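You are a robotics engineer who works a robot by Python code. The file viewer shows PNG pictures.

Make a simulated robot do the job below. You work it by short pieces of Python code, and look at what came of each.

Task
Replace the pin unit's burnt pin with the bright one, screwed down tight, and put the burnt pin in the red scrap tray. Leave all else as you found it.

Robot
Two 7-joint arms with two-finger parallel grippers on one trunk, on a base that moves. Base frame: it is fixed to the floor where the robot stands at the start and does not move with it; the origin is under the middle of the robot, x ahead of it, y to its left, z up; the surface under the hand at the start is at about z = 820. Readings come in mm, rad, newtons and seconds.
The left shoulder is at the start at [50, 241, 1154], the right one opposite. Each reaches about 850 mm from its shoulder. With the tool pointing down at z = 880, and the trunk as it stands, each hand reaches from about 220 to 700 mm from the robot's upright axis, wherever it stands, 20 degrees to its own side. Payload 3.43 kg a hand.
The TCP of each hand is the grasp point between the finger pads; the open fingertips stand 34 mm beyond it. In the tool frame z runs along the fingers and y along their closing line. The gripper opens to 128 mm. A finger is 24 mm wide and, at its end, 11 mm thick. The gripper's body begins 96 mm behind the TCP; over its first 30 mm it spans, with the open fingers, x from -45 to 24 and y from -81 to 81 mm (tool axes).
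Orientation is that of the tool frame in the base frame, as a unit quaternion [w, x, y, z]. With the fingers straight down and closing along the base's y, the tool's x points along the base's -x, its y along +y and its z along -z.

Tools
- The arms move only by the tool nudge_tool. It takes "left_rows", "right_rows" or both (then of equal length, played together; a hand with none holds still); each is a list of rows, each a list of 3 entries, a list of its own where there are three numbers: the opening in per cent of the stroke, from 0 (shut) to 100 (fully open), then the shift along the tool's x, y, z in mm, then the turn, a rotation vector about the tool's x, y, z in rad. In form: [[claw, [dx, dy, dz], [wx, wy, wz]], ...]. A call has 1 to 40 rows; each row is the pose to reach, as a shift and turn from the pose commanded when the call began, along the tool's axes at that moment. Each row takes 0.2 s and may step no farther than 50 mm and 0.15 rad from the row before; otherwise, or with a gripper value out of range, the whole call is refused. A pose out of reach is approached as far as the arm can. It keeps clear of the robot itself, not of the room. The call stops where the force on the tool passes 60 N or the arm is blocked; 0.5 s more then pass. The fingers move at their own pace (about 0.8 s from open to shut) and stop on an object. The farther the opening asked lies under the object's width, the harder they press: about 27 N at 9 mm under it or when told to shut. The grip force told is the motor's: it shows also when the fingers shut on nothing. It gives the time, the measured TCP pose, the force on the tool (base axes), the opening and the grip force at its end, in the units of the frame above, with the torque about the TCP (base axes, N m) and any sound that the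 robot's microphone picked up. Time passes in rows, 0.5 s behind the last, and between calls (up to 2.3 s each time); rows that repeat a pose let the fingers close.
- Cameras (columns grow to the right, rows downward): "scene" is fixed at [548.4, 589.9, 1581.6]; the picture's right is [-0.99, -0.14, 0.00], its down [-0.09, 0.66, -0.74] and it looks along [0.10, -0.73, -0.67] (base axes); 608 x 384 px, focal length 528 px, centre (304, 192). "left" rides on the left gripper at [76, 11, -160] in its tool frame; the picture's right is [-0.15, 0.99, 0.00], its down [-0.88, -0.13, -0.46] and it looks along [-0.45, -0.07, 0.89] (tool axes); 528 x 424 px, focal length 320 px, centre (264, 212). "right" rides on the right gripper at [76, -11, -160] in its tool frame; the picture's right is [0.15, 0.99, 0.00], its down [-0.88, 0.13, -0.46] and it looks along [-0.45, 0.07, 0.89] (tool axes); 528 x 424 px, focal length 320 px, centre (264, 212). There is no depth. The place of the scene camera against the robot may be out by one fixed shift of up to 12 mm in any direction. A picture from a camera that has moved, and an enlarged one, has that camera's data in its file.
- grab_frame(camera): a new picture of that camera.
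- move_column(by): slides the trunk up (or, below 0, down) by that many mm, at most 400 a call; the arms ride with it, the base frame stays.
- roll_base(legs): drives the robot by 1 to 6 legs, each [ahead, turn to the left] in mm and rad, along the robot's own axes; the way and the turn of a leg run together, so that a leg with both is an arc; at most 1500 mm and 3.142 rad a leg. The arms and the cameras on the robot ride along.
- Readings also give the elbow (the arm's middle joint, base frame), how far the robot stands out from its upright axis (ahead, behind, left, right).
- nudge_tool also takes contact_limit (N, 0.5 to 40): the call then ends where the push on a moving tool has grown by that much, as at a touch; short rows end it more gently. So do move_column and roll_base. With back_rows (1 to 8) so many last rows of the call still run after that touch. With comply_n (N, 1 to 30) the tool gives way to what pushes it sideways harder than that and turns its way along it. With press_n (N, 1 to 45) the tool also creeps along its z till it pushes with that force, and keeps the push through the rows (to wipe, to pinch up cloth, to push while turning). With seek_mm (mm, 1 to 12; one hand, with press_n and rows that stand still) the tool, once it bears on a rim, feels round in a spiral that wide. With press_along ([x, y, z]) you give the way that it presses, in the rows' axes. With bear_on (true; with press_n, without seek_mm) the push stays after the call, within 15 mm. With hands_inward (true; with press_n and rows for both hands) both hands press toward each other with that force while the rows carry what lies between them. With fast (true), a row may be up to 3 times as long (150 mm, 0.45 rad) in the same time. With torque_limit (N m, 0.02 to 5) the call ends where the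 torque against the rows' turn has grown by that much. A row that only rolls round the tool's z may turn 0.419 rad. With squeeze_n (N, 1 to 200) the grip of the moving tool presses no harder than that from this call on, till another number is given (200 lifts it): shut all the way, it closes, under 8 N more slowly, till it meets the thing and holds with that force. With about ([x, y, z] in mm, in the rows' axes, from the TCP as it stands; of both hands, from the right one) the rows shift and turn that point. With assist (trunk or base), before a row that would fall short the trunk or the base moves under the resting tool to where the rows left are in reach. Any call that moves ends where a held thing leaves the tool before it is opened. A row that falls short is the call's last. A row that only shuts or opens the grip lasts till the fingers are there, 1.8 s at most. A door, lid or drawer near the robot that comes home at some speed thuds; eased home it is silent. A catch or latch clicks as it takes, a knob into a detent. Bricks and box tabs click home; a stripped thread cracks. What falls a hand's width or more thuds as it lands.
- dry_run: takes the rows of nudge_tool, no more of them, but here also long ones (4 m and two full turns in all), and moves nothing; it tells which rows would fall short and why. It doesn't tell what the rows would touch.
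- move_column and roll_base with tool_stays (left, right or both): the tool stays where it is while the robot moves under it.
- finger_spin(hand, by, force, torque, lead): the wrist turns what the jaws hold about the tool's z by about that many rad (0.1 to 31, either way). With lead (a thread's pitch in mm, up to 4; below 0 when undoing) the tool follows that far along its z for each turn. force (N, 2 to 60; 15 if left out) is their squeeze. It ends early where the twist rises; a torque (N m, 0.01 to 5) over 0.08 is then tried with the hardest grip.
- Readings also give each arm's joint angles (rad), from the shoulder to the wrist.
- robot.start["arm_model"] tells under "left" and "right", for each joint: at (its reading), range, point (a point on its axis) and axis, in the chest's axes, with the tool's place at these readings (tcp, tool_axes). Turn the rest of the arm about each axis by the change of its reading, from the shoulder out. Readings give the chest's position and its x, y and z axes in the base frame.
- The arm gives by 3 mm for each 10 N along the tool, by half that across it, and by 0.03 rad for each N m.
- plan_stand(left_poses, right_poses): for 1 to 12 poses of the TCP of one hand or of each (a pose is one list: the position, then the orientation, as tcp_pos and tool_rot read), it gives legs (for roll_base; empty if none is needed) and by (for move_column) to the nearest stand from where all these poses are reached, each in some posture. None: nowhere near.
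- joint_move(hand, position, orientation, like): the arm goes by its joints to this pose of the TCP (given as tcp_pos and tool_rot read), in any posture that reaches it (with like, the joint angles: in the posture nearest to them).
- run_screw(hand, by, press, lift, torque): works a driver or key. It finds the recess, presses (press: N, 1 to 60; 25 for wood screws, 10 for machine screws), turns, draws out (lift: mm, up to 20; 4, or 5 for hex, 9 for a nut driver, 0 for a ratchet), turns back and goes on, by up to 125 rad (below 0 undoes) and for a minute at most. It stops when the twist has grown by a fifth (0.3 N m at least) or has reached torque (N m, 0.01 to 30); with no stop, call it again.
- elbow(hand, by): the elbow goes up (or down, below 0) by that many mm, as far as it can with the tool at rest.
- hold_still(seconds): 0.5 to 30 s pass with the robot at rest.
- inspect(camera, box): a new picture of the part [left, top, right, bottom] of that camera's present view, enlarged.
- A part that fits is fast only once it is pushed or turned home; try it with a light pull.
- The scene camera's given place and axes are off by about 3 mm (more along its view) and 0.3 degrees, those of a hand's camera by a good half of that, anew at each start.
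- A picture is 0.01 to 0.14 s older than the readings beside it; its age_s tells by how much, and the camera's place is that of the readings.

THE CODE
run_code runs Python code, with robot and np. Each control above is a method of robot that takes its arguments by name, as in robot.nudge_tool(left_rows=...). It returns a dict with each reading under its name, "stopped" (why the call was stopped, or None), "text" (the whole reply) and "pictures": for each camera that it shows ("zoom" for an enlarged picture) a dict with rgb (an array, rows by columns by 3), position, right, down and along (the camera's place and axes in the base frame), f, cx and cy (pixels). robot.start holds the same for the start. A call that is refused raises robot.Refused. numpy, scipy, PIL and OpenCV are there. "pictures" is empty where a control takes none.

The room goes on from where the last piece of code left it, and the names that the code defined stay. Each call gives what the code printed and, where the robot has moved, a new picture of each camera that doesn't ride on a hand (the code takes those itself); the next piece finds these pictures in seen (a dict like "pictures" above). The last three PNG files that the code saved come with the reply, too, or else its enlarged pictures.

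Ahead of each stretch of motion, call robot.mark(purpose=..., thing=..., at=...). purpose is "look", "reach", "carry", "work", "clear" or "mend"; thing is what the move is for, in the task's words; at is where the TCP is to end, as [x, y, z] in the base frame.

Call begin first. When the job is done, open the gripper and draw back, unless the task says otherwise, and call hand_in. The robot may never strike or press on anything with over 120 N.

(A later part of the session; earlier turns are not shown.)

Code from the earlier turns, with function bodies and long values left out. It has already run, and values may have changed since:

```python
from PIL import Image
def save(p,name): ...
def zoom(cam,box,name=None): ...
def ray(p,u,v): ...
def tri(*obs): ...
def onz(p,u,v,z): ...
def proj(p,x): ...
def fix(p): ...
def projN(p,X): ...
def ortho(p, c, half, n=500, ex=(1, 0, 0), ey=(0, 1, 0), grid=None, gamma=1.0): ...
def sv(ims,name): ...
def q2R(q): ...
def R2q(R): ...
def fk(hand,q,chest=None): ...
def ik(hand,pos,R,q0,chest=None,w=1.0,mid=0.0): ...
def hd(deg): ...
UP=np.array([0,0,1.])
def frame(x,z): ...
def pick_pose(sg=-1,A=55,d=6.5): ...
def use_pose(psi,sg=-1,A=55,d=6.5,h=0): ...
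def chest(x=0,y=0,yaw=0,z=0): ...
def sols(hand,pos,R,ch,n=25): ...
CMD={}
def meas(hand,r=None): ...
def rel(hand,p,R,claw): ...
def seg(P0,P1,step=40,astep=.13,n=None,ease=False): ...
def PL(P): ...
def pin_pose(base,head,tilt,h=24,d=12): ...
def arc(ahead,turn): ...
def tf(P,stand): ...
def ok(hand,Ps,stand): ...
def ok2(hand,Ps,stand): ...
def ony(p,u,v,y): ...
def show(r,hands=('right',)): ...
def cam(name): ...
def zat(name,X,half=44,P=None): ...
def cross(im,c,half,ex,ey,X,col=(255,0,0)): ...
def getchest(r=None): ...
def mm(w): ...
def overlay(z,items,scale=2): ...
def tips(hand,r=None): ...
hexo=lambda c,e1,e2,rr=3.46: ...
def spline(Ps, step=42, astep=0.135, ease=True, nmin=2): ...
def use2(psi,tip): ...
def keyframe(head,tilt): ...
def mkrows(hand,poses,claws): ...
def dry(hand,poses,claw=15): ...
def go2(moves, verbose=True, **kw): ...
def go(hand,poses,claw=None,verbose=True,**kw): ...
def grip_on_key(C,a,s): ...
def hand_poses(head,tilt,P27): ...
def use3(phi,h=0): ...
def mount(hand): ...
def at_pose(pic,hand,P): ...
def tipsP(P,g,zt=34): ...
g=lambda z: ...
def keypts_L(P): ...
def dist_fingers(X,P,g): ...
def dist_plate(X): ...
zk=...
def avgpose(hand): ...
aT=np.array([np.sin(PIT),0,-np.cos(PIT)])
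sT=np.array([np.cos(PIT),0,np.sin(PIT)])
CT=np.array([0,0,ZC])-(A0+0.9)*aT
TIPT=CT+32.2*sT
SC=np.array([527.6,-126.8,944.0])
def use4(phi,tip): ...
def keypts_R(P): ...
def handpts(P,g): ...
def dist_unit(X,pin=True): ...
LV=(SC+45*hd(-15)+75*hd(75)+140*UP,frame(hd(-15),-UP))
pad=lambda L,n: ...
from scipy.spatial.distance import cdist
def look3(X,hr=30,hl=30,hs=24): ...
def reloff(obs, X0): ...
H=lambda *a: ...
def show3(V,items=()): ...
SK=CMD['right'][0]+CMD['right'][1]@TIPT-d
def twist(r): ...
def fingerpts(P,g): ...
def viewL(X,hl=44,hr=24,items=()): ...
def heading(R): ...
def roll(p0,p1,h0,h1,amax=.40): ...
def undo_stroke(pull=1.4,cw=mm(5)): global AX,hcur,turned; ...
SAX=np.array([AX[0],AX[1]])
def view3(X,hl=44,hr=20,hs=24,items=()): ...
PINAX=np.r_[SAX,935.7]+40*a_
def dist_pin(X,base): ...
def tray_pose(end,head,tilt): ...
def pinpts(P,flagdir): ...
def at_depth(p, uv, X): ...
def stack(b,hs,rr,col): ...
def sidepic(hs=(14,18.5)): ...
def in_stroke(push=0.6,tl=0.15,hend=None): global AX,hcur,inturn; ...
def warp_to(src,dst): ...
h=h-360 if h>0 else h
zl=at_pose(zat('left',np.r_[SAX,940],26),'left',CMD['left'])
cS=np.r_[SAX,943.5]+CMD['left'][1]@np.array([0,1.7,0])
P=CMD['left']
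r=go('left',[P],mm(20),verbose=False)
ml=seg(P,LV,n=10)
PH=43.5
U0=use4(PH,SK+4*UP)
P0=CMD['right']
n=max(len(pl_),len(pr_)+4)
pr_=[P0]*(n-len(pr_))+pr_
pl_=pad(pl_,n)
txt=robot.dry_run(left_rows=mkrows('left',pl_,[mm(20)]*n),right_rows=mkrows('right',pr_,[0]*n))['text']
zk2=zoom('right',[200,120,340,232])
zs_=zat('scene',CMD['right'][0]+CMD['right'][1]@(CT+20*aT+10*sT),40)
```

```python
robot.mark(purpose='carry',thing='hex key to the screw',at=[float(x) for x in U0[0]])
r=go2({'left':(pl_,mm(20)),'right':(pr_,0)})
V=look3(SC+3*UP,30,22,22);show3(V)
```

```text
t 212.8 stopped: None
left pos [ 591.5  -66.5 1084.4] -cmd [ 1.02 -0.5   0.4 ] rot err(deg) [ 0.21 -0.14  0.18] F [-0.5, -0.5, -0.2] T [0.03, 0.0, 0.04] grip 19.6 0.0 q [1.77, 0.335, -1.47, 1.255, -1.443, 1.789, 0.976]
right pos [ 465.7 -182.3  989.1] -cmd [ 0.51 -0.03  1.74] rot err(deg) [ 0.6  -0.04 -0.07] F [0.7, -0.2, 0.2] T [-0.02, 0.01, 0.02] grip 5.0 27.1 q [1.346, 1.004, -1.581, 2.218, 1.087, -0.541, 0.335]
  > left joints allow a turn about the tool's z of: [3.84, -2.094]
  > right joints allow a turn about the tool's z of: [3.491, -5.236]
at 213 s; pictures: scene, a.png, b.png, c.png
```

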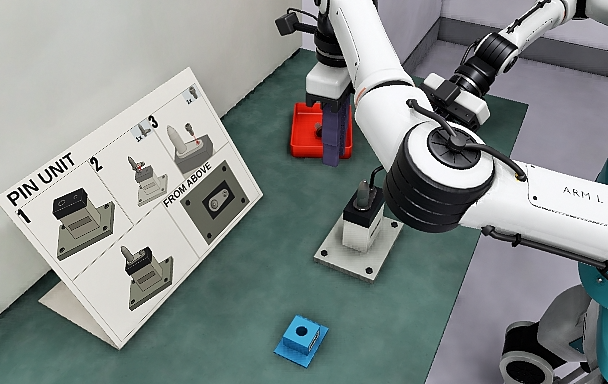

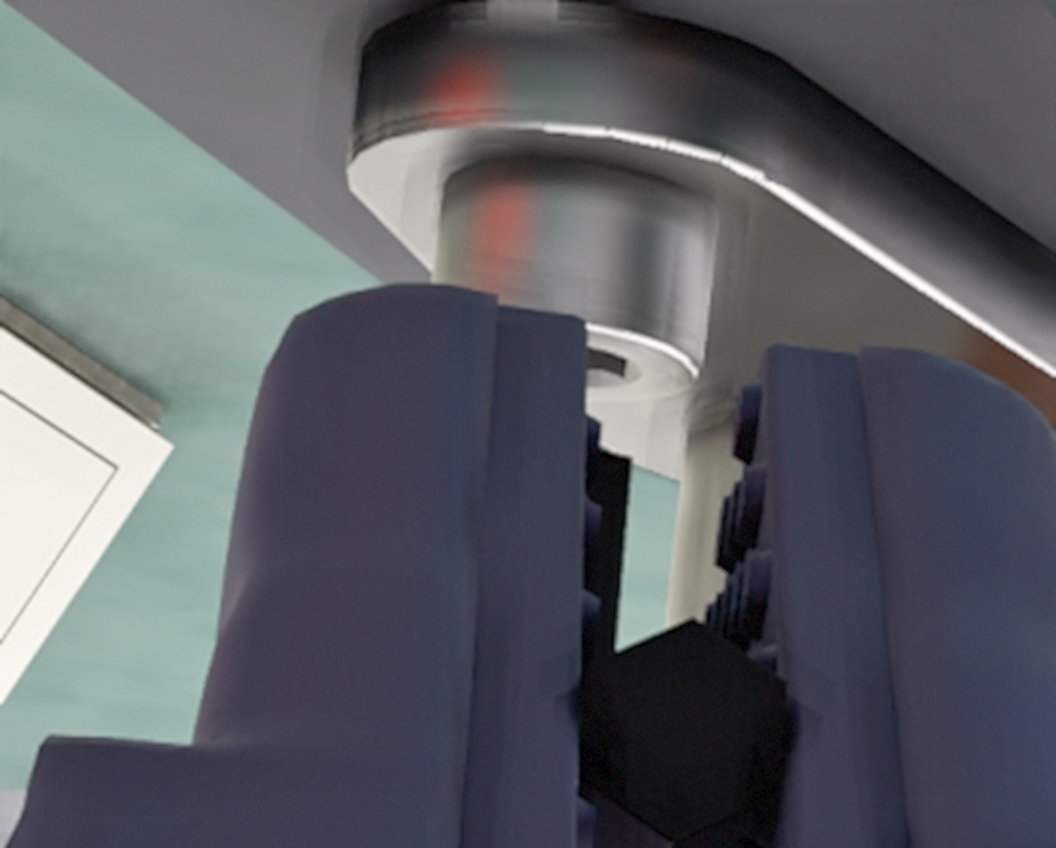

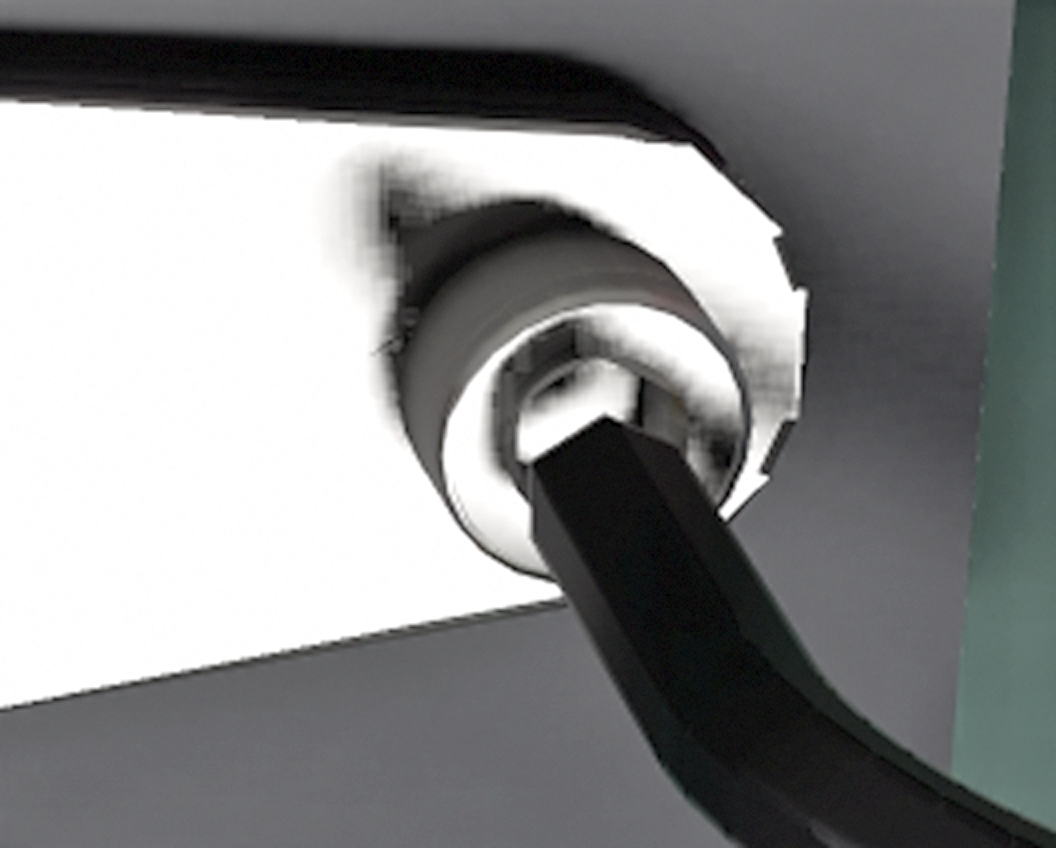

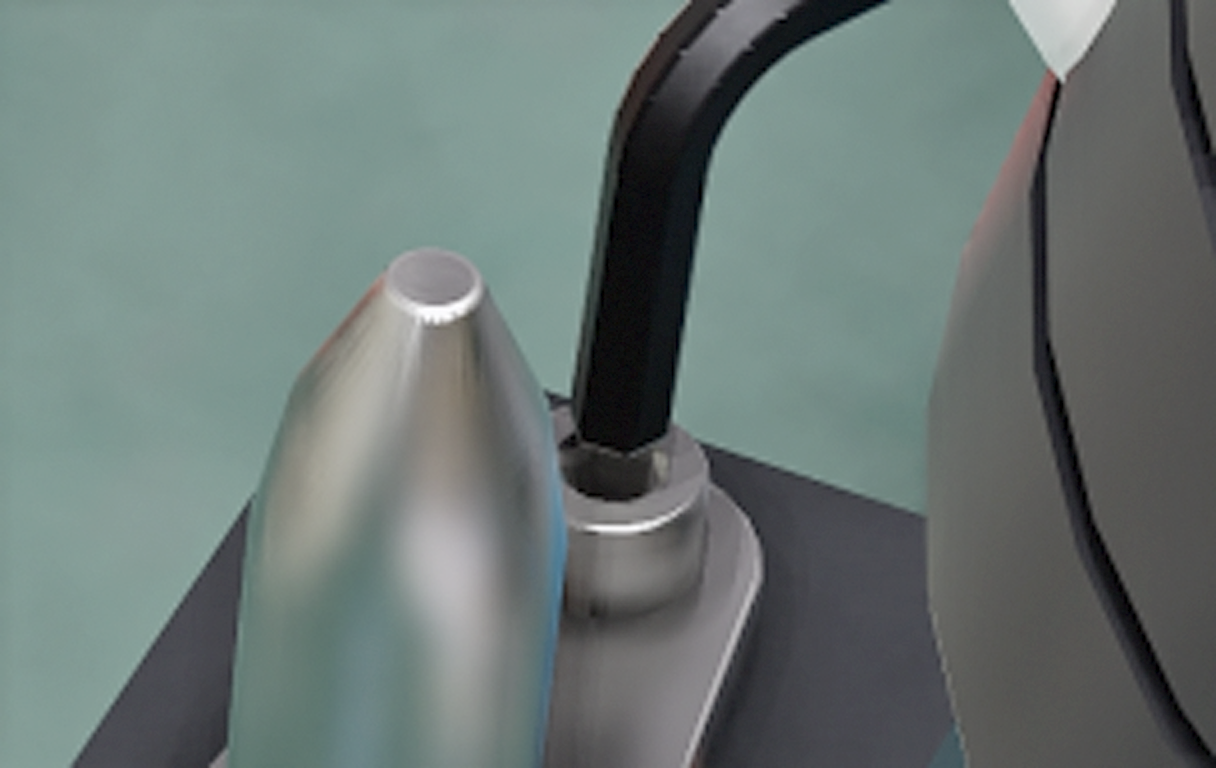

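```python
d,res=reloff([(V['right'],H(560.6,361),H(566,460),1),(V['left'],H(596,440.5),H(606.5,492),1),(V['scene'],H(615,466),H(617,418),.7)],SC);print(d,res)
SK=CMD['right'][0]+CMD['right'][1]@TIPT-d;print(SK)
robot.mark(purpose='work',thing='screw of the bright pin',at=[float(x) for x in use4(PH,SK-5*UP)[0]])
r=go('right',[use4(PH,SK+h*UP) for h in (2.8,1.2,0,-1,-2,-3,-4,-5,-6,-7)],0,contact_limit=3)
print('tip depth',meas('right')[0]+meas('right')[1]@TIPT-SK)
V=look3(SC+3*UP,30,22,22);sv([g(V['right']),g(V['left'])],'a.png');save({'rgb':g(V['scene'])},'b.png')
```

```text
[-0.15  0.78  4.68] [-0.18  0.06 -0.08 -0.05  0.28  0.12]
[ 524.36 -127.05  942.44]
t 215.4 stopped: stopped in row 10 (right hand): the force on the tool changed by as much as was asked; the commanded pose now lies on the row's line, as far along as the tool got
right pos [ 465.1 -184.6  979.1] -cmd [-0.24 -1.54  3.43] rot err(deg) [ 0.33 -0.21  0.06] F [-0.3, -0.1, 0.7] T [0.05, -0.06, 0.07] grip 5.0 26.4 q [1.323, 1.0, -1.585, 2.21, 1.054, -0.531, 0.335]
  > right joints allow a turn about the tool's z of: [3.491, -5.236]
  > stopped in row 10 (right hand): the force on the tool changed by as much as was asked; the commanded pose now lies on the row's line, as far along as the tool got
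tip depth [-0.15 -1.26 -3.03]
at 215 s; pictures: scene, a.png, b.png
```

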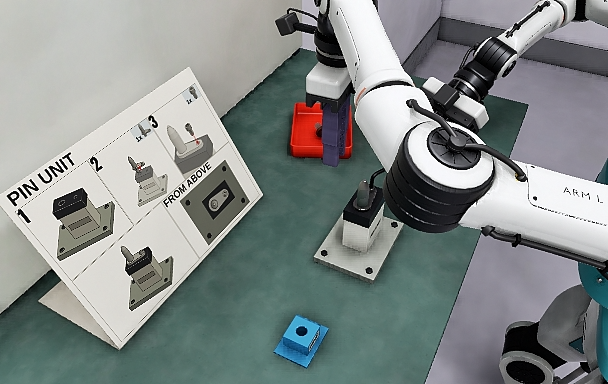

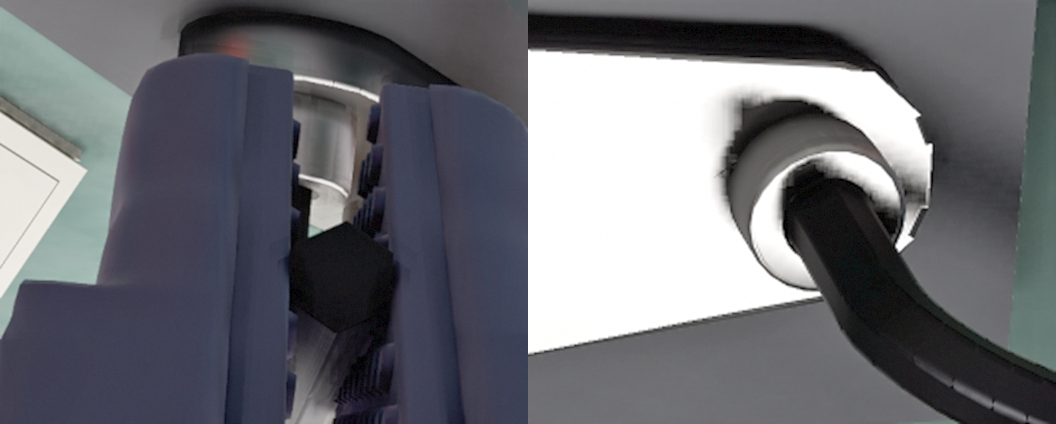

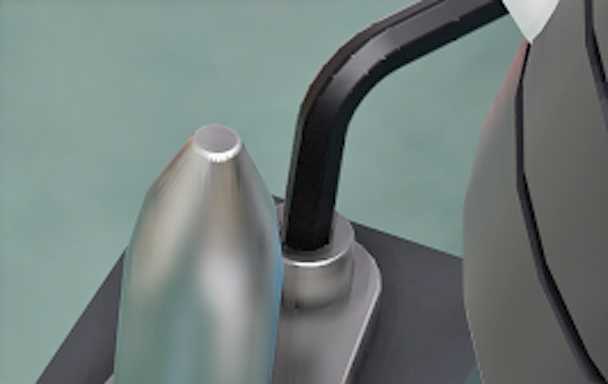

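```python
DEP=4.9
CMD['right']=use4(PH,SK-DEP*UP)
ph=PH
def turn_to(x,n=2,press=0.8):
    global ph
    xs=list(np.linspace(ph,x,n+1)[1:])+[x,x];ph=x
    r=go('right',[use4(a,SK-(DEP+press)*UP) for a in xs],0);return twist(r),r
M,r=turn_to(39,3)
if abs(M)<0.4: M,r=turn_to(36.5)
V=look3(SC+8*UP,40,36,26);sv([g(V['right']),g(V['left'])],'a.png')
```

```text
t 216.5 stopped: None
right pos [ 461.1 -179.7  978.5] -cmd [-0.03 -1.45  1.53] rot err(deg) [ 0.7  -0.17  0.31] F [1.1, 0.1, 1.9] T [0.16, -0.19, 0.02] grip 5.0 27.3 q [1.248, 0.99, -1.525, 2.267, 0.857, -0.609, 0.545]
  > right joints allow a turn about the tool's z of: [3.491, -5.061]
  hand angle 39.3 pos angle 39.8  screw torque 0.07  tilt moment [ 0.06 -0.03]  tip off [-0.19 -0.62 -3.36]
t 217.4 stopped: None
right pos [ 460.1 -175.9  978.5] -cmd [ 1.15 -0.45  1.53] rot err(deg) [ 0.4  -0.32  0.03] F [-0.9, 0.6, 0.6] T [0.0, 0.0, 0.09] grip 5.0 27.0 q [1.208, 0.974, -1.491, 2.302, 0.75, -0.679, 0.653]
  > right joints allow a turn about the tool's z of: [3.491, -5.061]
  hand angle 36.5 pos angle 37.2  screw torque 0.01  tilt moment [-0.05  0.  ]  tip off [ 1.34 -0.14 -3.47]
at 217 s; pictures: scene, a.png
```

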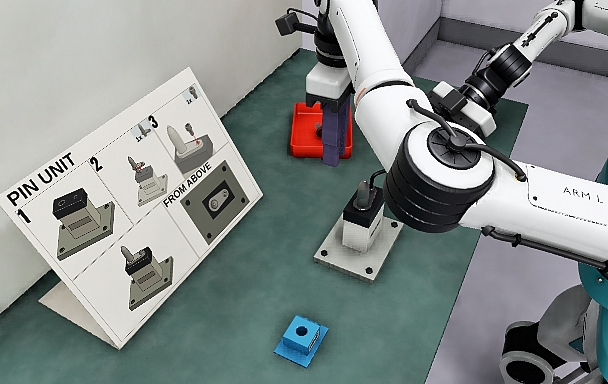

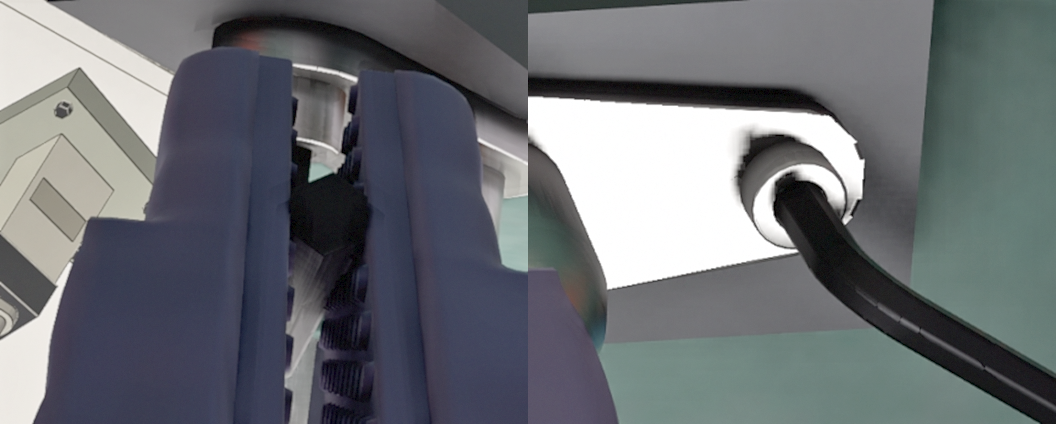

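```python
for i in range(5):
    M,r=turn_to(ph-2.5)
    if abs(M)>0.5 or r['stopped']: break
V=look3(SC+8*UP,40,36,26);sv([g(V['right']),g(V['left'])],'a.png');save({'rgb':g(V['scene'])},'b.png')
```

```text
t 218.3 stopped: None
right pos [ 457.8 -174.   977.7] -cmd [ 0.9  -1.45  0.73] rot err(deg) [ 0.42 -0.09  0.28] F [1.6, 0.5, 0.8] T [0.02, -0.09, 0.02] grip 5.0 27.1 q [1.182, 0.955, -1.468, 2.327, 0.681, -0.742, 0.733]
  > right joints allow a turn about the tool's z of: [3.316, -5.061]
  hand angle 34.3 pos angle 35.2  screw torque 0.06  tilt moment [-0.04  0.02]  tip off [ 0.74 -0.83 -4.53]
t 219.2 stopped: None
right pos [ 454.7 -170.2  978.4] -cmd [-0.28 -0.64  1.43] rot err(deg) [ 0.42 -0.14  0.23] F [0.6, 1.4, 0.6] T [0.08, -0.11, 0.12] grip 5.0 26.5 q [1.15, 0.932, -1.449, 2.353, 0.604, -0.81, 0.813]
  > right joints allow a turn about the tool's z of: [3.316, -5.061]
  hand angle 31.7 pos angle 31.8  screw torque 0.05  tilt moment [ 0.   -0.05]  tip off [-0.36 -0.07 -3.79]
t 220.1 stopped: None
right pos [ 454.2 -168.9  977.5] -cmd [ 1.01 -2.41  0.53] rot err(deg) [ 0.52 -0.43  0.33] F [-1.3, 1.0, 3.3] T [0.04, -0.13, 0.18] grip 5.0 26.6 q [1.121, 0.908, -1.433, 2.375, 0.536, -0.876, 0.881]
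  > right joints allow a turn about the tool's z of: [3.316, -5.061]
  hand angle 29.3 pos angle 30.8  screw torque 0.06  tilt moment [-0.14  0.05]  tip off [ 1.07 -1.63 -4.27]
t 221.0 stopped: None
right pos [ 452.  -164.7  977.2] -cmd [ 0.46 -1.35  0.23] rot err(deg) [ 0.54 -0.43  0.72] F [-1.5, 1.4, 1.6] T [0.07, -0.11, 0.22] grip 5.0 27.0 q [1.098, 0.88, -1.424, 2.395, 0.478, -0.944, 0.941]
  > right joints allow a turn about the tool's z of: [3.142, -5.061]
  hand angle 27.2 pos angle 27.5  screw torque 0.06  tilt moment [-0.04 -0.05]  tip off [ 0.29 -0.06 -4.58]
t 221.9 stopped: None
right pos [ 451.  -161.1  977.6] -cmd [ 0.97 -0.96  0.63] rot err(deg) [ 0.42 -0.4   0.38] F [-0.5, 0.0, 3.5] T [0.05, -0.17, 0.14] grip 5.0 27.0 q [1.077, 0.841, -1.417, 2.414, 0.421, -1.03, 1.0]
  > right joints allow a turn about the tool's z of: [3.142, -5.236]
  hand angle 24.4 pos angle 24.9  screw torque 0.12  tilt moment [-0.07  0.07]  tip off [ 1.03 -0.17 -4.31]
at 222 s; pictures: scene, a.png, b.png
```

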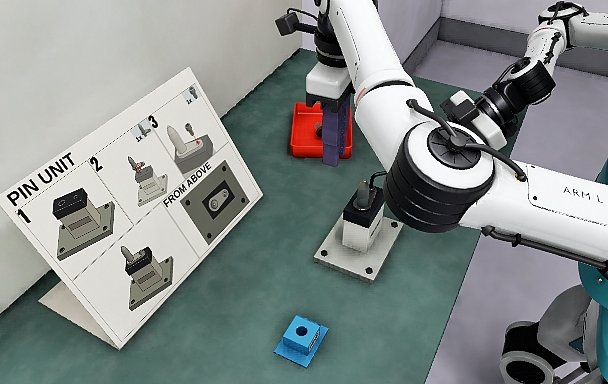

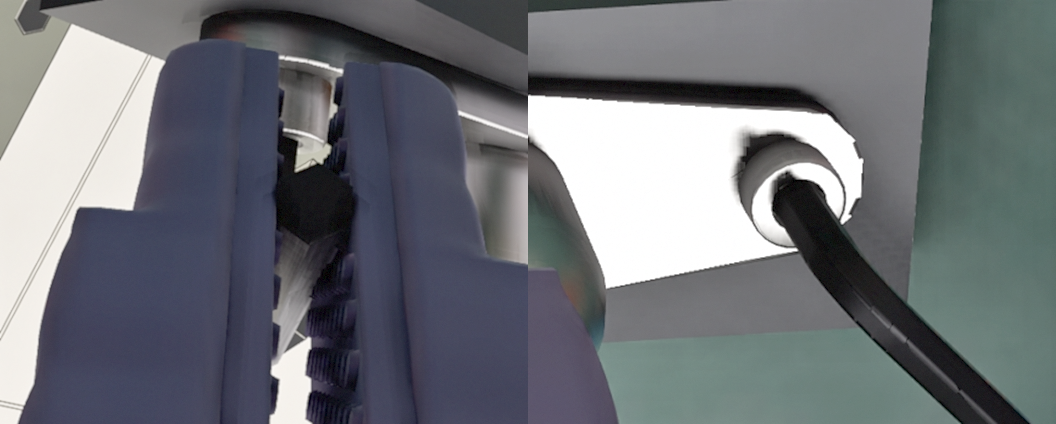

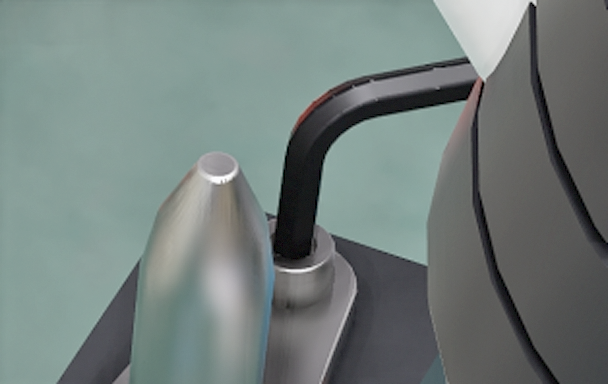

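```python
xs=list(np.arange(ph-2,-10.1,-2.0))
print(dry('right',[use4(a,SK-(DEP+.8)*UP) for a in xs],0))
def sweep(xs,tl):
    global ph
    r=go('right',[use4(a,SK-(DEP+.8)*UP) for a in xs],0,torque_limit=tl);M=twist(r)
    if r['stopped']:
        R=meas('right')[1];a=R@aT;ph=np.degrees(np.arctan2(-a[1],-a[0]))
    else: ph=xs[-1]
    return M,r
M,r=sweep(xs,0.35)
V=look3(SC+8*UP,40,36,26);sv([g(V['right']),g(V['left'])],'a.png');save({'rgb':g(V['scene'])},'b.png')
```

```text
every row is in reach
t 225.6 stopped: None
right pos [ 443.8 -112.9  980.1] -cmd [-0.43  0.02  3.13] rot err(deg) [ 0.02 -0.34  0.46] F [1.5, -0.9, 3.5] T [-0.05, -0.14, 0.21] grip 5.0 26.6 q [0.97, 0.204, -1.473, 2.285, 0.042, -1.974, 1.424]
  > right joints allow a turn about the tool's z of: [2.094, -4.189]
  hand angle -9.5 pos angle -10.0  screw torque 0.26  tilt moment [0.04 0.2 ]  tip off [-0.08  0.68 -2.1 ]
at 226 s; pictures: scene, a.png, b.png
```

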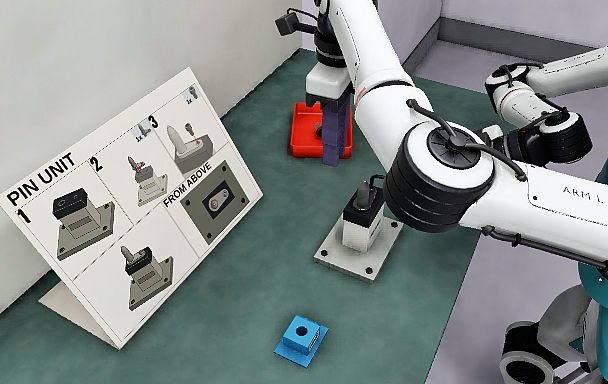

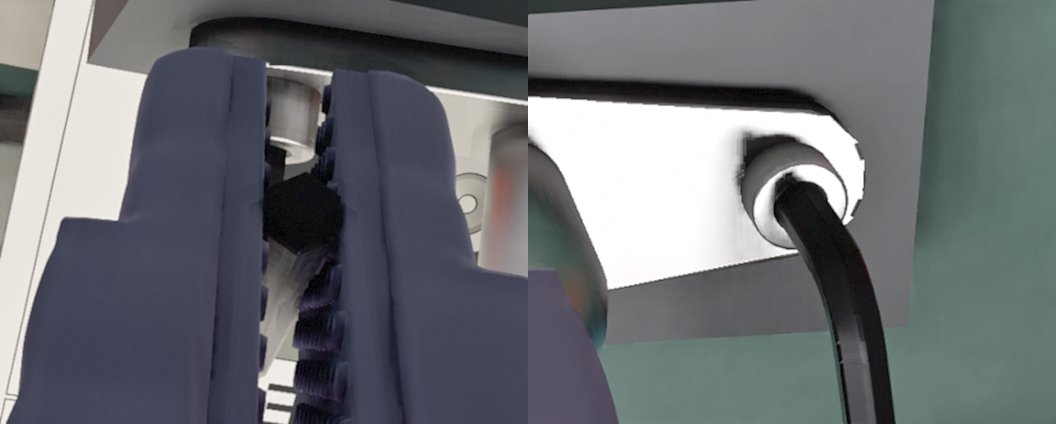

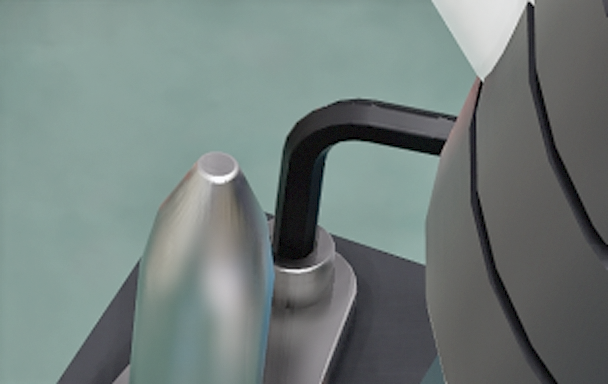

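```python
path=[use4(-8,SK-DEP*UP),use4(-6,SK-(DEP-1.5)*UP),use4(-6,SK+0*UP),use4(-6,SK+4*UP),use4(-4,SK+10*UP),use4(2,SK+16*UP)]
robot.mark(purpose='work',thing='screw of the bright pin',at=[float(x) for x in use4(56,SK)[0]])
r=go('right',path,0);twist(r)
V=look3(SC+2*UP,30,22,22)
cL=onz(V['left'],*proj(V['left'],SC+np.array([-3.1,-2.6,0])),944)
sv([ortho(V['left'],cL,10,grid=1),ortho(V['scene'],SC+np.array([0,0,-2.3]),10,grid=1)],'a.png');Image.fromarray(overlay(V['right'],[])).save('b.png');Image.fromarray(overlay(V['scene'],[])).save('c.png')
```

```text
t 227.3 stopped: None
right pos [ 443.6 -129.5  999.8] -cmd [0.56 0.39 1.13] rot err(deg) [0.27 0.08 0.21] F [0.4, 0.0, -1.6] T [-0.03, 0.0, -0.02] grip 5.0 26.6 q [1.021, 0.403, -1.388, 2.423, 0.202, -1.765, 1.297]
  > right joints allow a turn about the tool's z of: [2.443, -4.712]
  hand angle 2.2 pos angle 1.7  screw torque -0.02  tilt moment [-0.03 -0.11]  tip off [ 0.49  0.87 17.03]
at 227 s; pictures: scene, a.png, b.png, c.png
```

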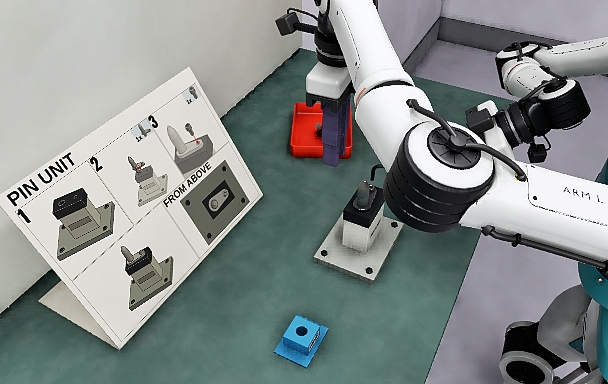

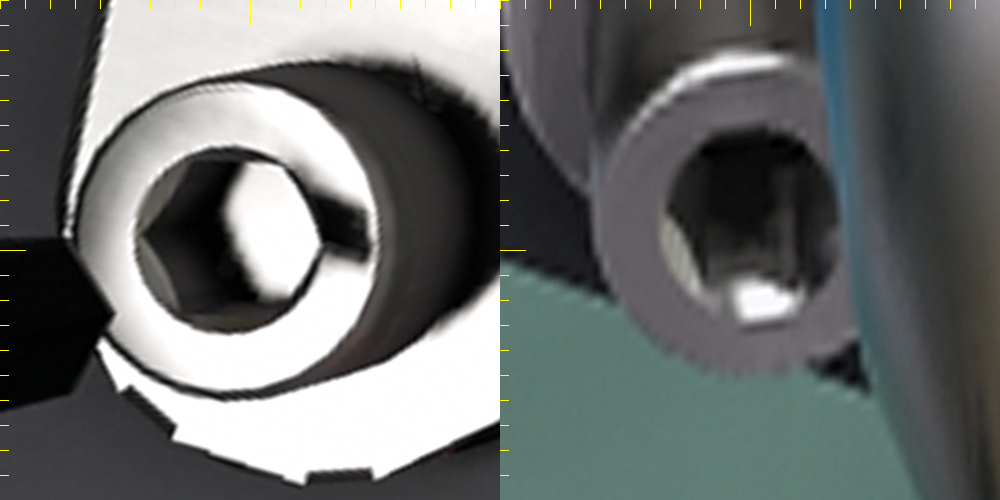

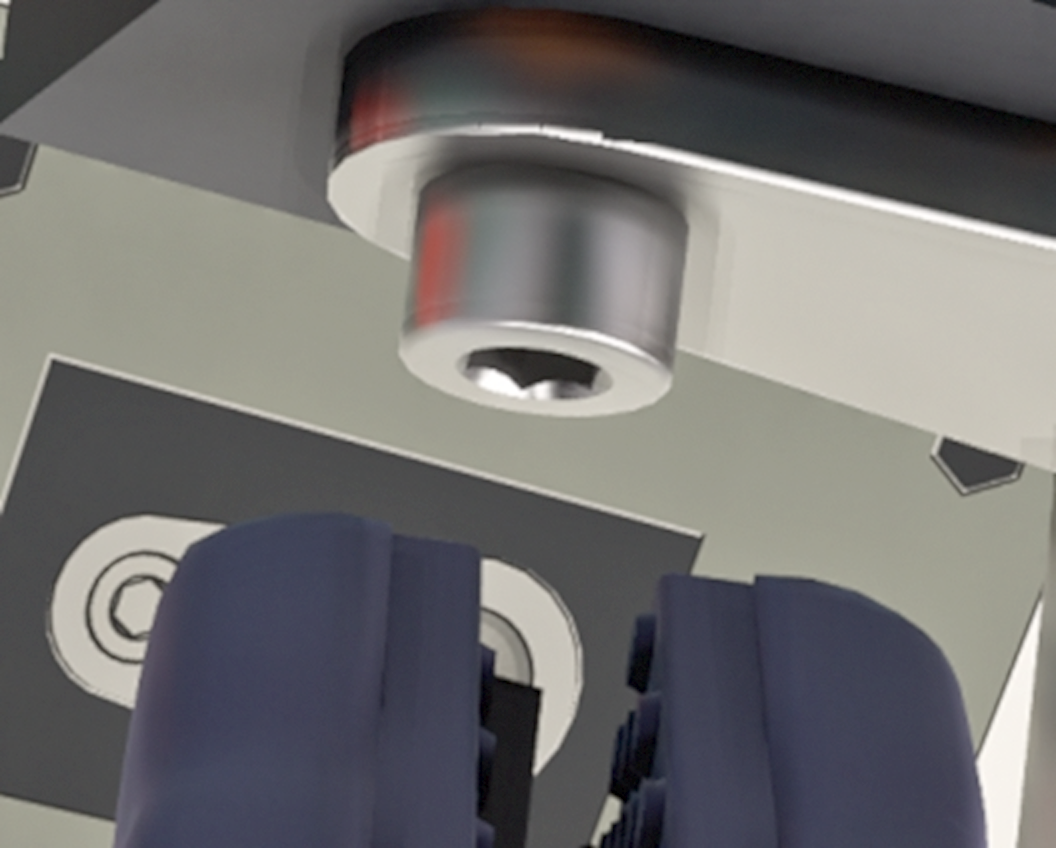

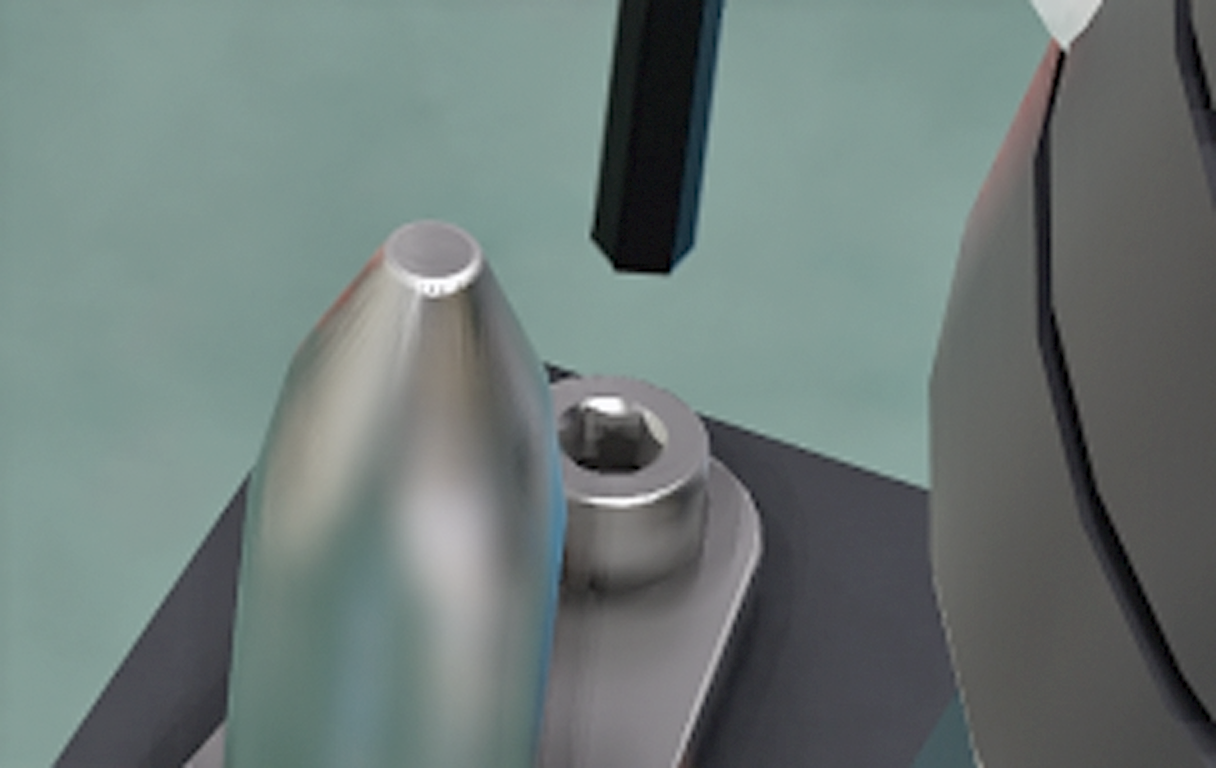

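```python
PH=57.5
xs=np.linspace(2,PH,10)[1:];hs=np.interp(xs,[2,40,PH],[16,12,3.5])
path=[use4(x,SK+h*UP) for x,h in zip(xs,hs)];path+=[path[-1]]
r=go('right',path,0)
V=look3(SC+3*UP,30,22,22);show3(V)
```

```text
t 229.7 stopped: None
right pos [ 481.5 -196.6  986.2] -cmd [ 0.86 -0.93  0.03] rot err(deg) [ 0.32 -0.   -0.06] F [-0.5, 1.4, -1.3] T [0.0, 0.01, 0.0] grip 5.0 27.2 q [1.29, 0.972, -1.47, 1.977, 1.806, -0.613, -0.529]
  > right joints allow a turn about the tool's z of: [4.363, -2.443]
at 230 s; pictures: scene, a.png, b.png, c.png
```

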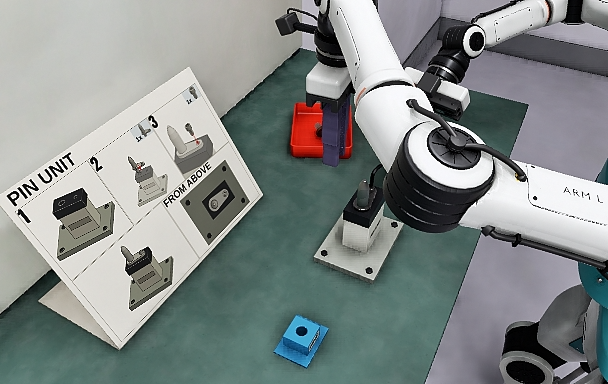

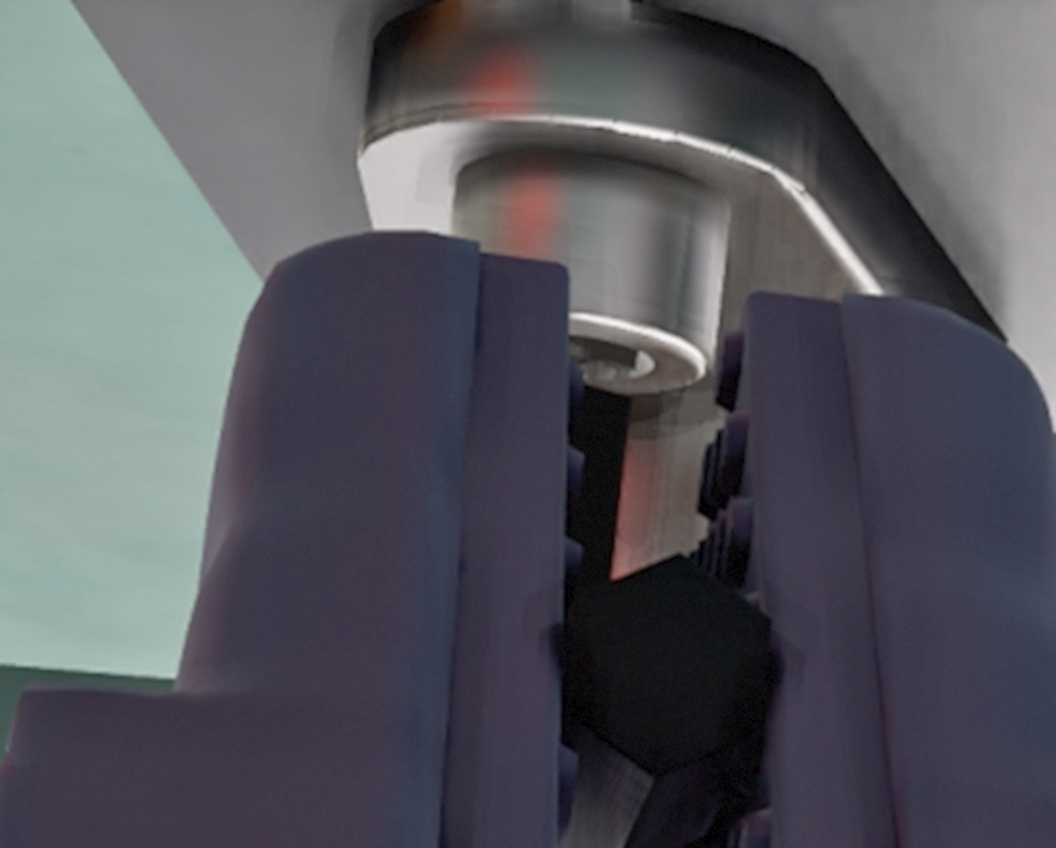

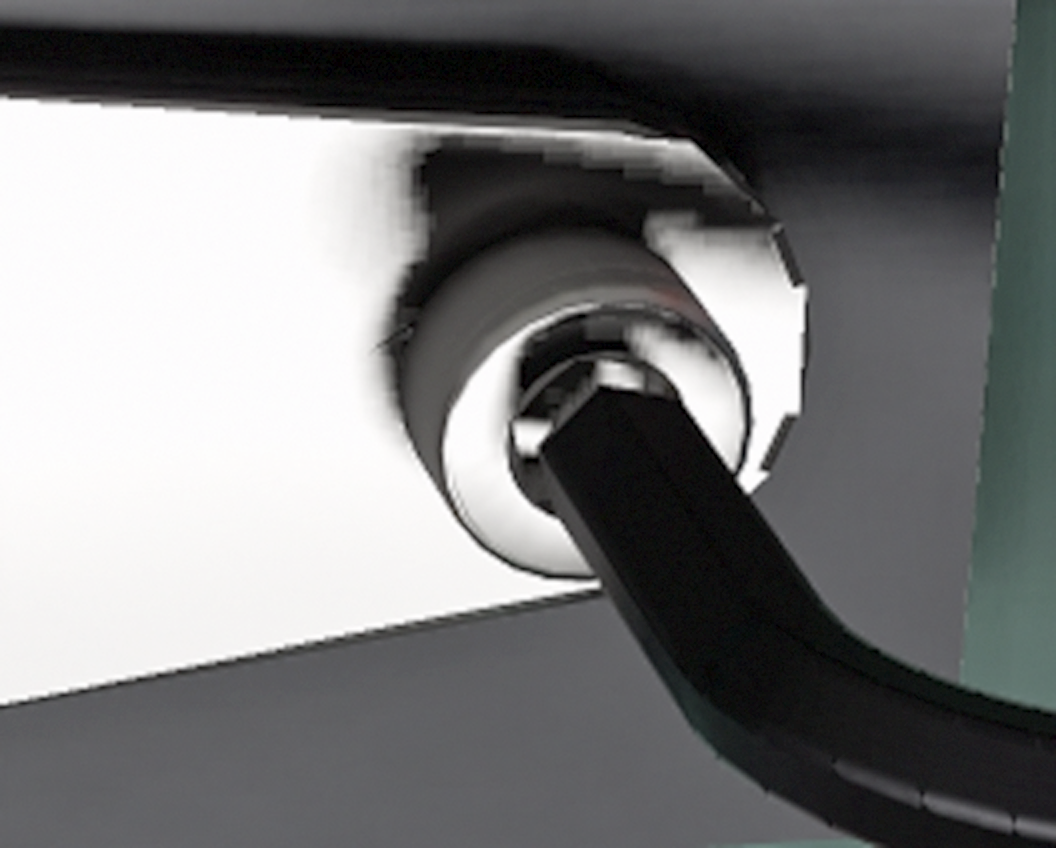

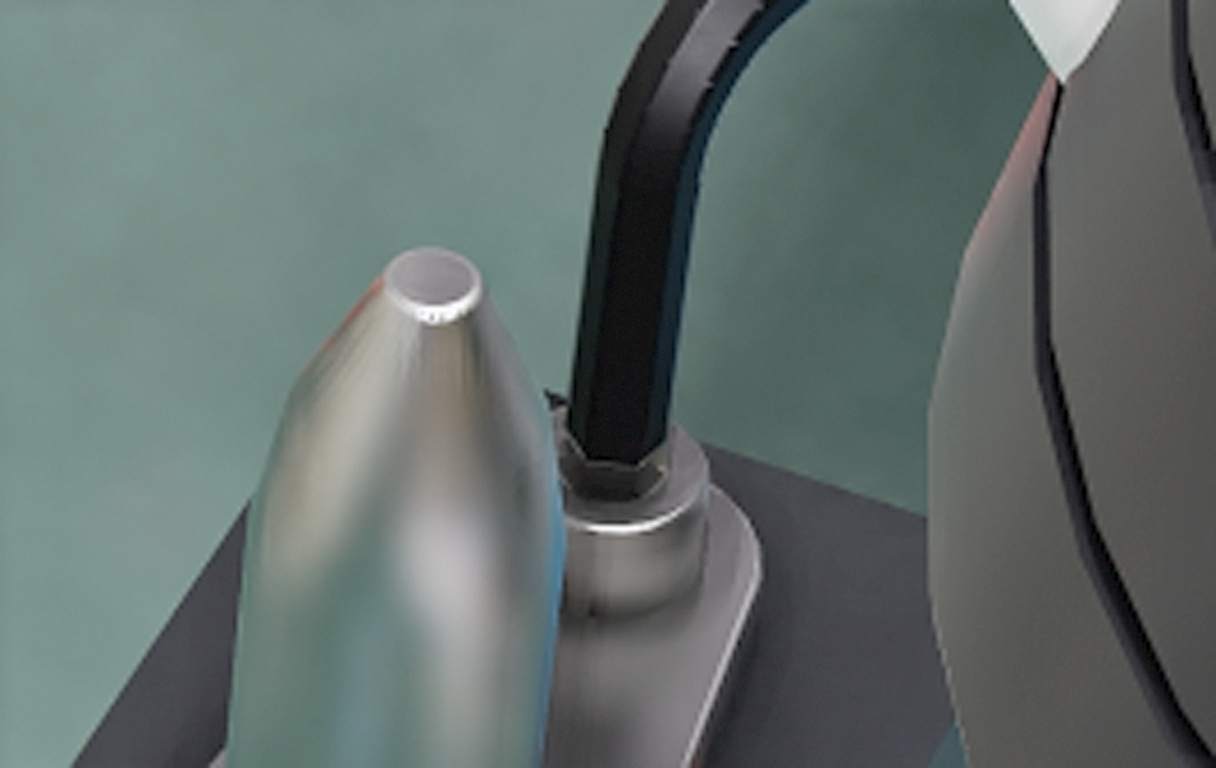

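```python
d,res=reloff([(V['right'],H(574.6,351),H(565,399),1),(V['left'],H(596,437),H(619.5,462),1),(V['scene'],H(615,466),H(615,430),.7)],SC);print(d,res)
SK=CMD['right'][0]+CMD['right'][1]@TIPT-d;print(SK)
r=go('right',[use4(PH,SK+h*UP) for h in (1.3,0,-1,-2,-3,-4,-5,-6,-7)],0,contact_limit=3)
dz=(meas('right')[0]+meas('right')[1]@TIPT-SK);print('tip depth',dz)
if meas('right')[0][2]<980.3:
    DEP=5.1;CMD['right']=use4(PH,SK-DEP*UP);ph=PH
    for x in (46,36):
        M,r=sweep(list(np.linspace(ph,x,5)[1:])+[x,x],0.45)
        if r['stopped']: break
V=look3(SC+8*UP,40,36,26);sv([g(V['right']),g(V['left'])],'a.png');save({'rgb':g(V['scene'])},'b.png')
```

```text
[-0.08 -0.38  2.59] [ 0.02  0.13  0.02 -0.21  0.22  0.13]
[ 524.44 -126.66  943.35]
t 231.6 stopped: None
right pos [ 480.6 -195.8  978.5] -cmd [-0.12 -0.51  1.92] rot err(deg) [ 0.44 -0.11  0.1 ] F [0.4, -0.1, 2.4] T [0.08, -0.05, 0.0] grip 5.0 27.4 q [1.271, 0.97, -1.471, 1.972, 1.801, -0.6, -0.545]
  > right joints allow a turn about the tool's z of: [4.363, -2.443]
tip depth [-0.17 -0.13 -4.47]
t 232.9 stopped: None
right pos [ 469.9 -187.7  978.2] -cmd [ 1.98 -2.5   0.52] rot err(deg) [ 0.21 -0.66  0.29] F [1.7, -1.5, 4.2] T [0.06, -0.09, 0.09] grip 5.0 26.9 q [1.295, 1.004, -1.552, 2.164, 1.215, -0.511, 0.134]
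  > right joints allow a turn about the tool's z of: [2.967, -5.411]
  hand angle 46.3 pos angle 48.2  screw torque 0.28  tilt moment [-0.14  0.2 ]  tip off [ 2.15 -2.07 -4.51]
t 234.2 stopped: None
right pos [ 460.3 -177.2  978.6] -cmd [ 1.69 -2.71  0.92] rot err(deg) [ 0.16 -0.56  0.64] F [0.3, -1.3, 4.3] T [0.06, -0.12, 0.1] grip 5.0 26.8 q [1.152, 0.969, -1.435, 2.3, 0.75, -0.698, 0.621]
  > right joints allow a turn about the tool's z of: [3.491, -5.061]
  hand angle 36.6 pos angle 38.2  screw torque 0.20  tilt moment [-0.11  0.17]  tip off [ 1.54 -1.87 -4.2 ]
at 234 s; pictures: scene, a.png, b.png
```

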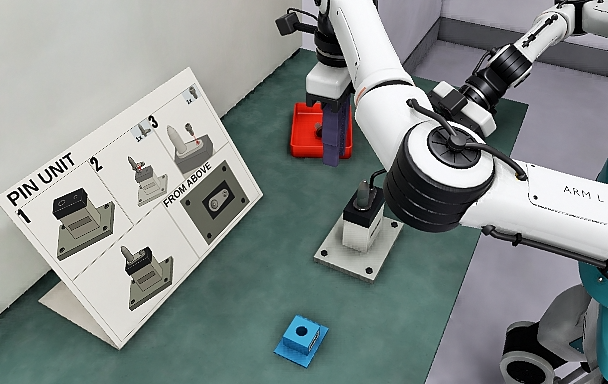

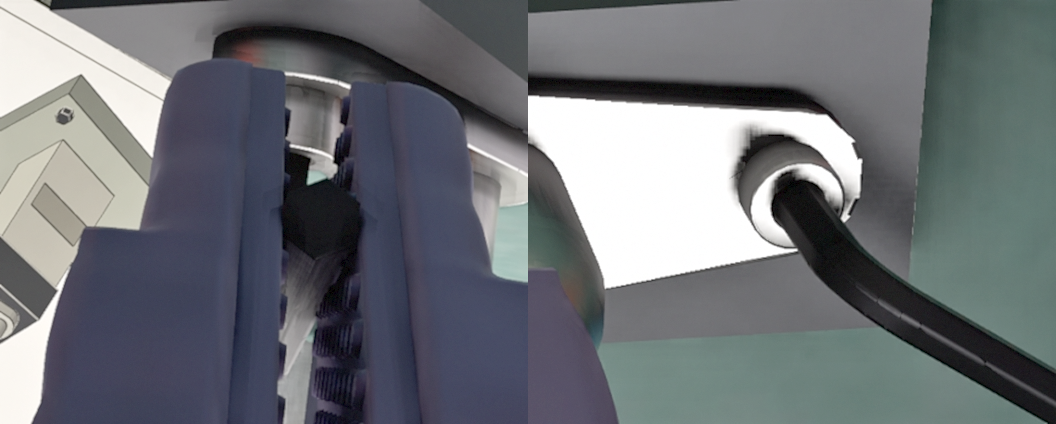

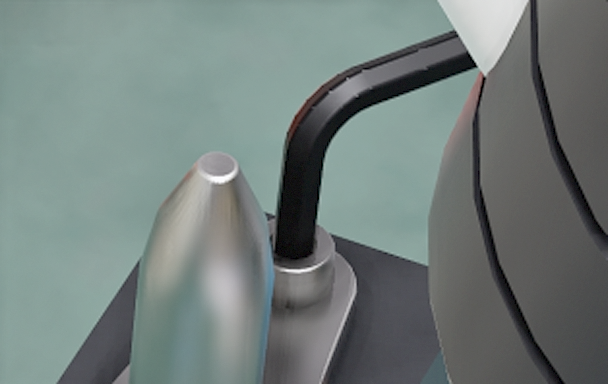

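```python
for x in (16,-8):
    M,r=sweep(list(np.linspace(ph,x,9)[1:])+[x,x],0.45)
    if r['stopped'] or M>0.9: break
V=look3(SC+8*UP,40,36,26);sv([g(V['right']),g(V['left'])],'a.png');save({'rgb':g(V['scene'])},'b.png')
```

```text
t 236.3 stopped: None
right pos [ 447.  -151.2  977.9] -cmd [ 0.78 -2.11  0.22] rot err(deg) [ 0.33 -0.26  0.63] F [0.6, -2.7, 4.6] T [-0.04, -0.08, 0.2] grip 5.0 27.1 q [1.016, 0.71, -1.393, 2.442, 0.3, -1.281, 1.121]
  > right joints allow a turn about the tool's z of: [2.967, -5.411]
  hand angle 16.6 pos angle 17.6  screw torque 0.42  tilt moment [-0.05  0.3 ]  tip off [ 0.71 -1.02 -5.19]
t 238.4 stopped: None
right pos [ 443.8 -117.8  979.7] -cmd [-0.06 -2.46  2.02] rot err(deg) [ 0.48 -0.58  1.03] F [-0.5, -2.5, 5.9] T [-0.04, 0.09, 0.4] grip 5.0 26.8 q [0.956, 0.248, -1.454, 2.316, 0.045, -1.923, 1.386]
  > right joints allow a turn about the tool's z of: [2.094, -4.363]
  hand angle -7.0 pos angle -6.3  screw torque 0.61  tilt moment [0.11 0.55]  tip off [ 0.53 -0.67 -3.15]
at 238 s; pictures: scene, a.png, b.png
```

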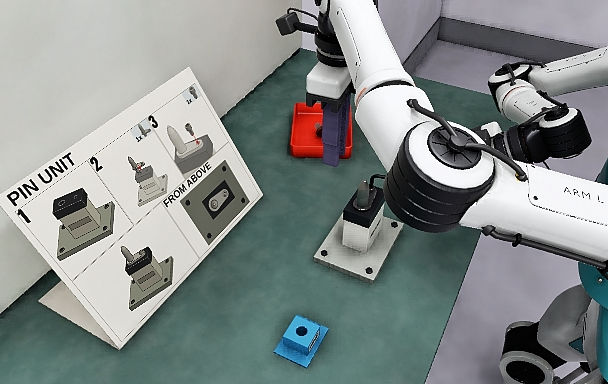

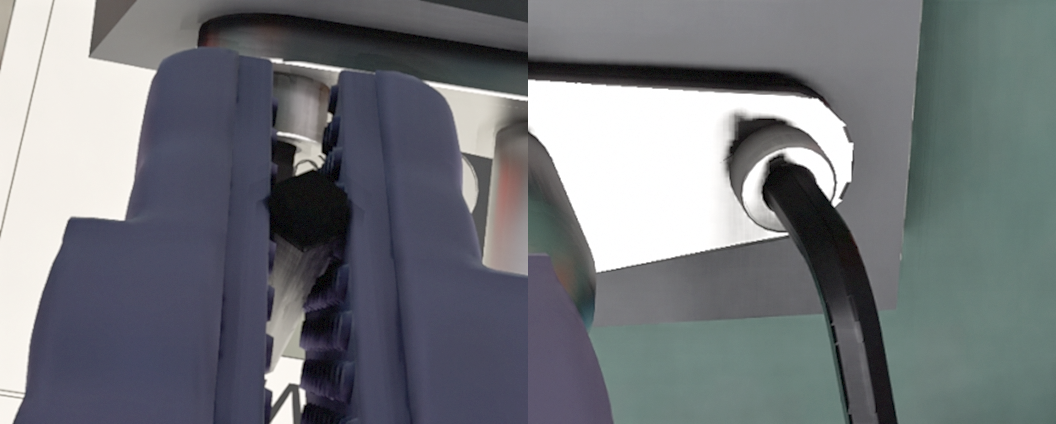

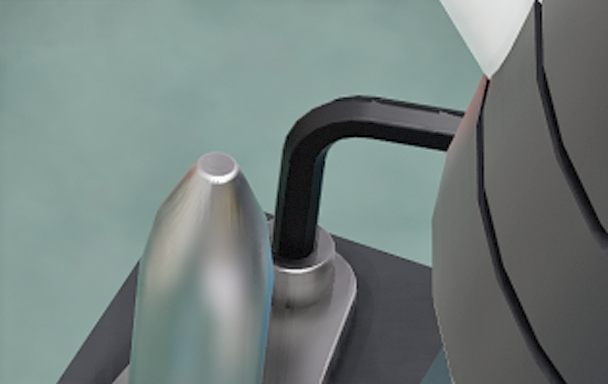

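```python
path=[use4(-4,SK-DEP*UP),use4(-2,SK-(DEP-1.5)*UP),use4(-2,SK+0*UP),use4(-2,SK+4*UP),use4(1,SK+10*UP),use4(7,SK+15*UP)]
r=go('right',path,0);twist(r)
V=look3(SC+2*UP,30,22,22)
cL=onz(V['left'],*proj(V['left'],SC+np.array([-3.1,-2.6,0])),944)
sv([ortho(V['left'],cL,10,grid=1),ortho(V['scene'],SC+np.array([0,0,-2.3]),10,grid=1)],'a.png');Image.fromarray(overlay(V['right'],[])).save('b.png');Image.fromarray(overlay(V['scene'],[])).save('c.png')
```

```text
t 240.1 stopped: None
right pos [ 443.4 -139.6  997.2] -cmd [-0.28 -3.02 -1.38] rot err(deg) [ 0.57 -0.35  0.39] F [0.2, 0.2, -0.2] T [-0.01, 0.02, 0.0] grip 5.0 27.1 q [1.007, 0.513, -1.361, 2.452, 0.237, -1.609, 1.227]
  > right joints allow a turn about the tool's z of: [2.618, -4.887]
  hand angle 7.4 pos angle 9.1  screw torque -0.01  tilt moment [-0.02  0.02]  tip off [-0.1  -2.07 14.22]
at 240 s; pictures: scene, a.png, b.png, c.png
```

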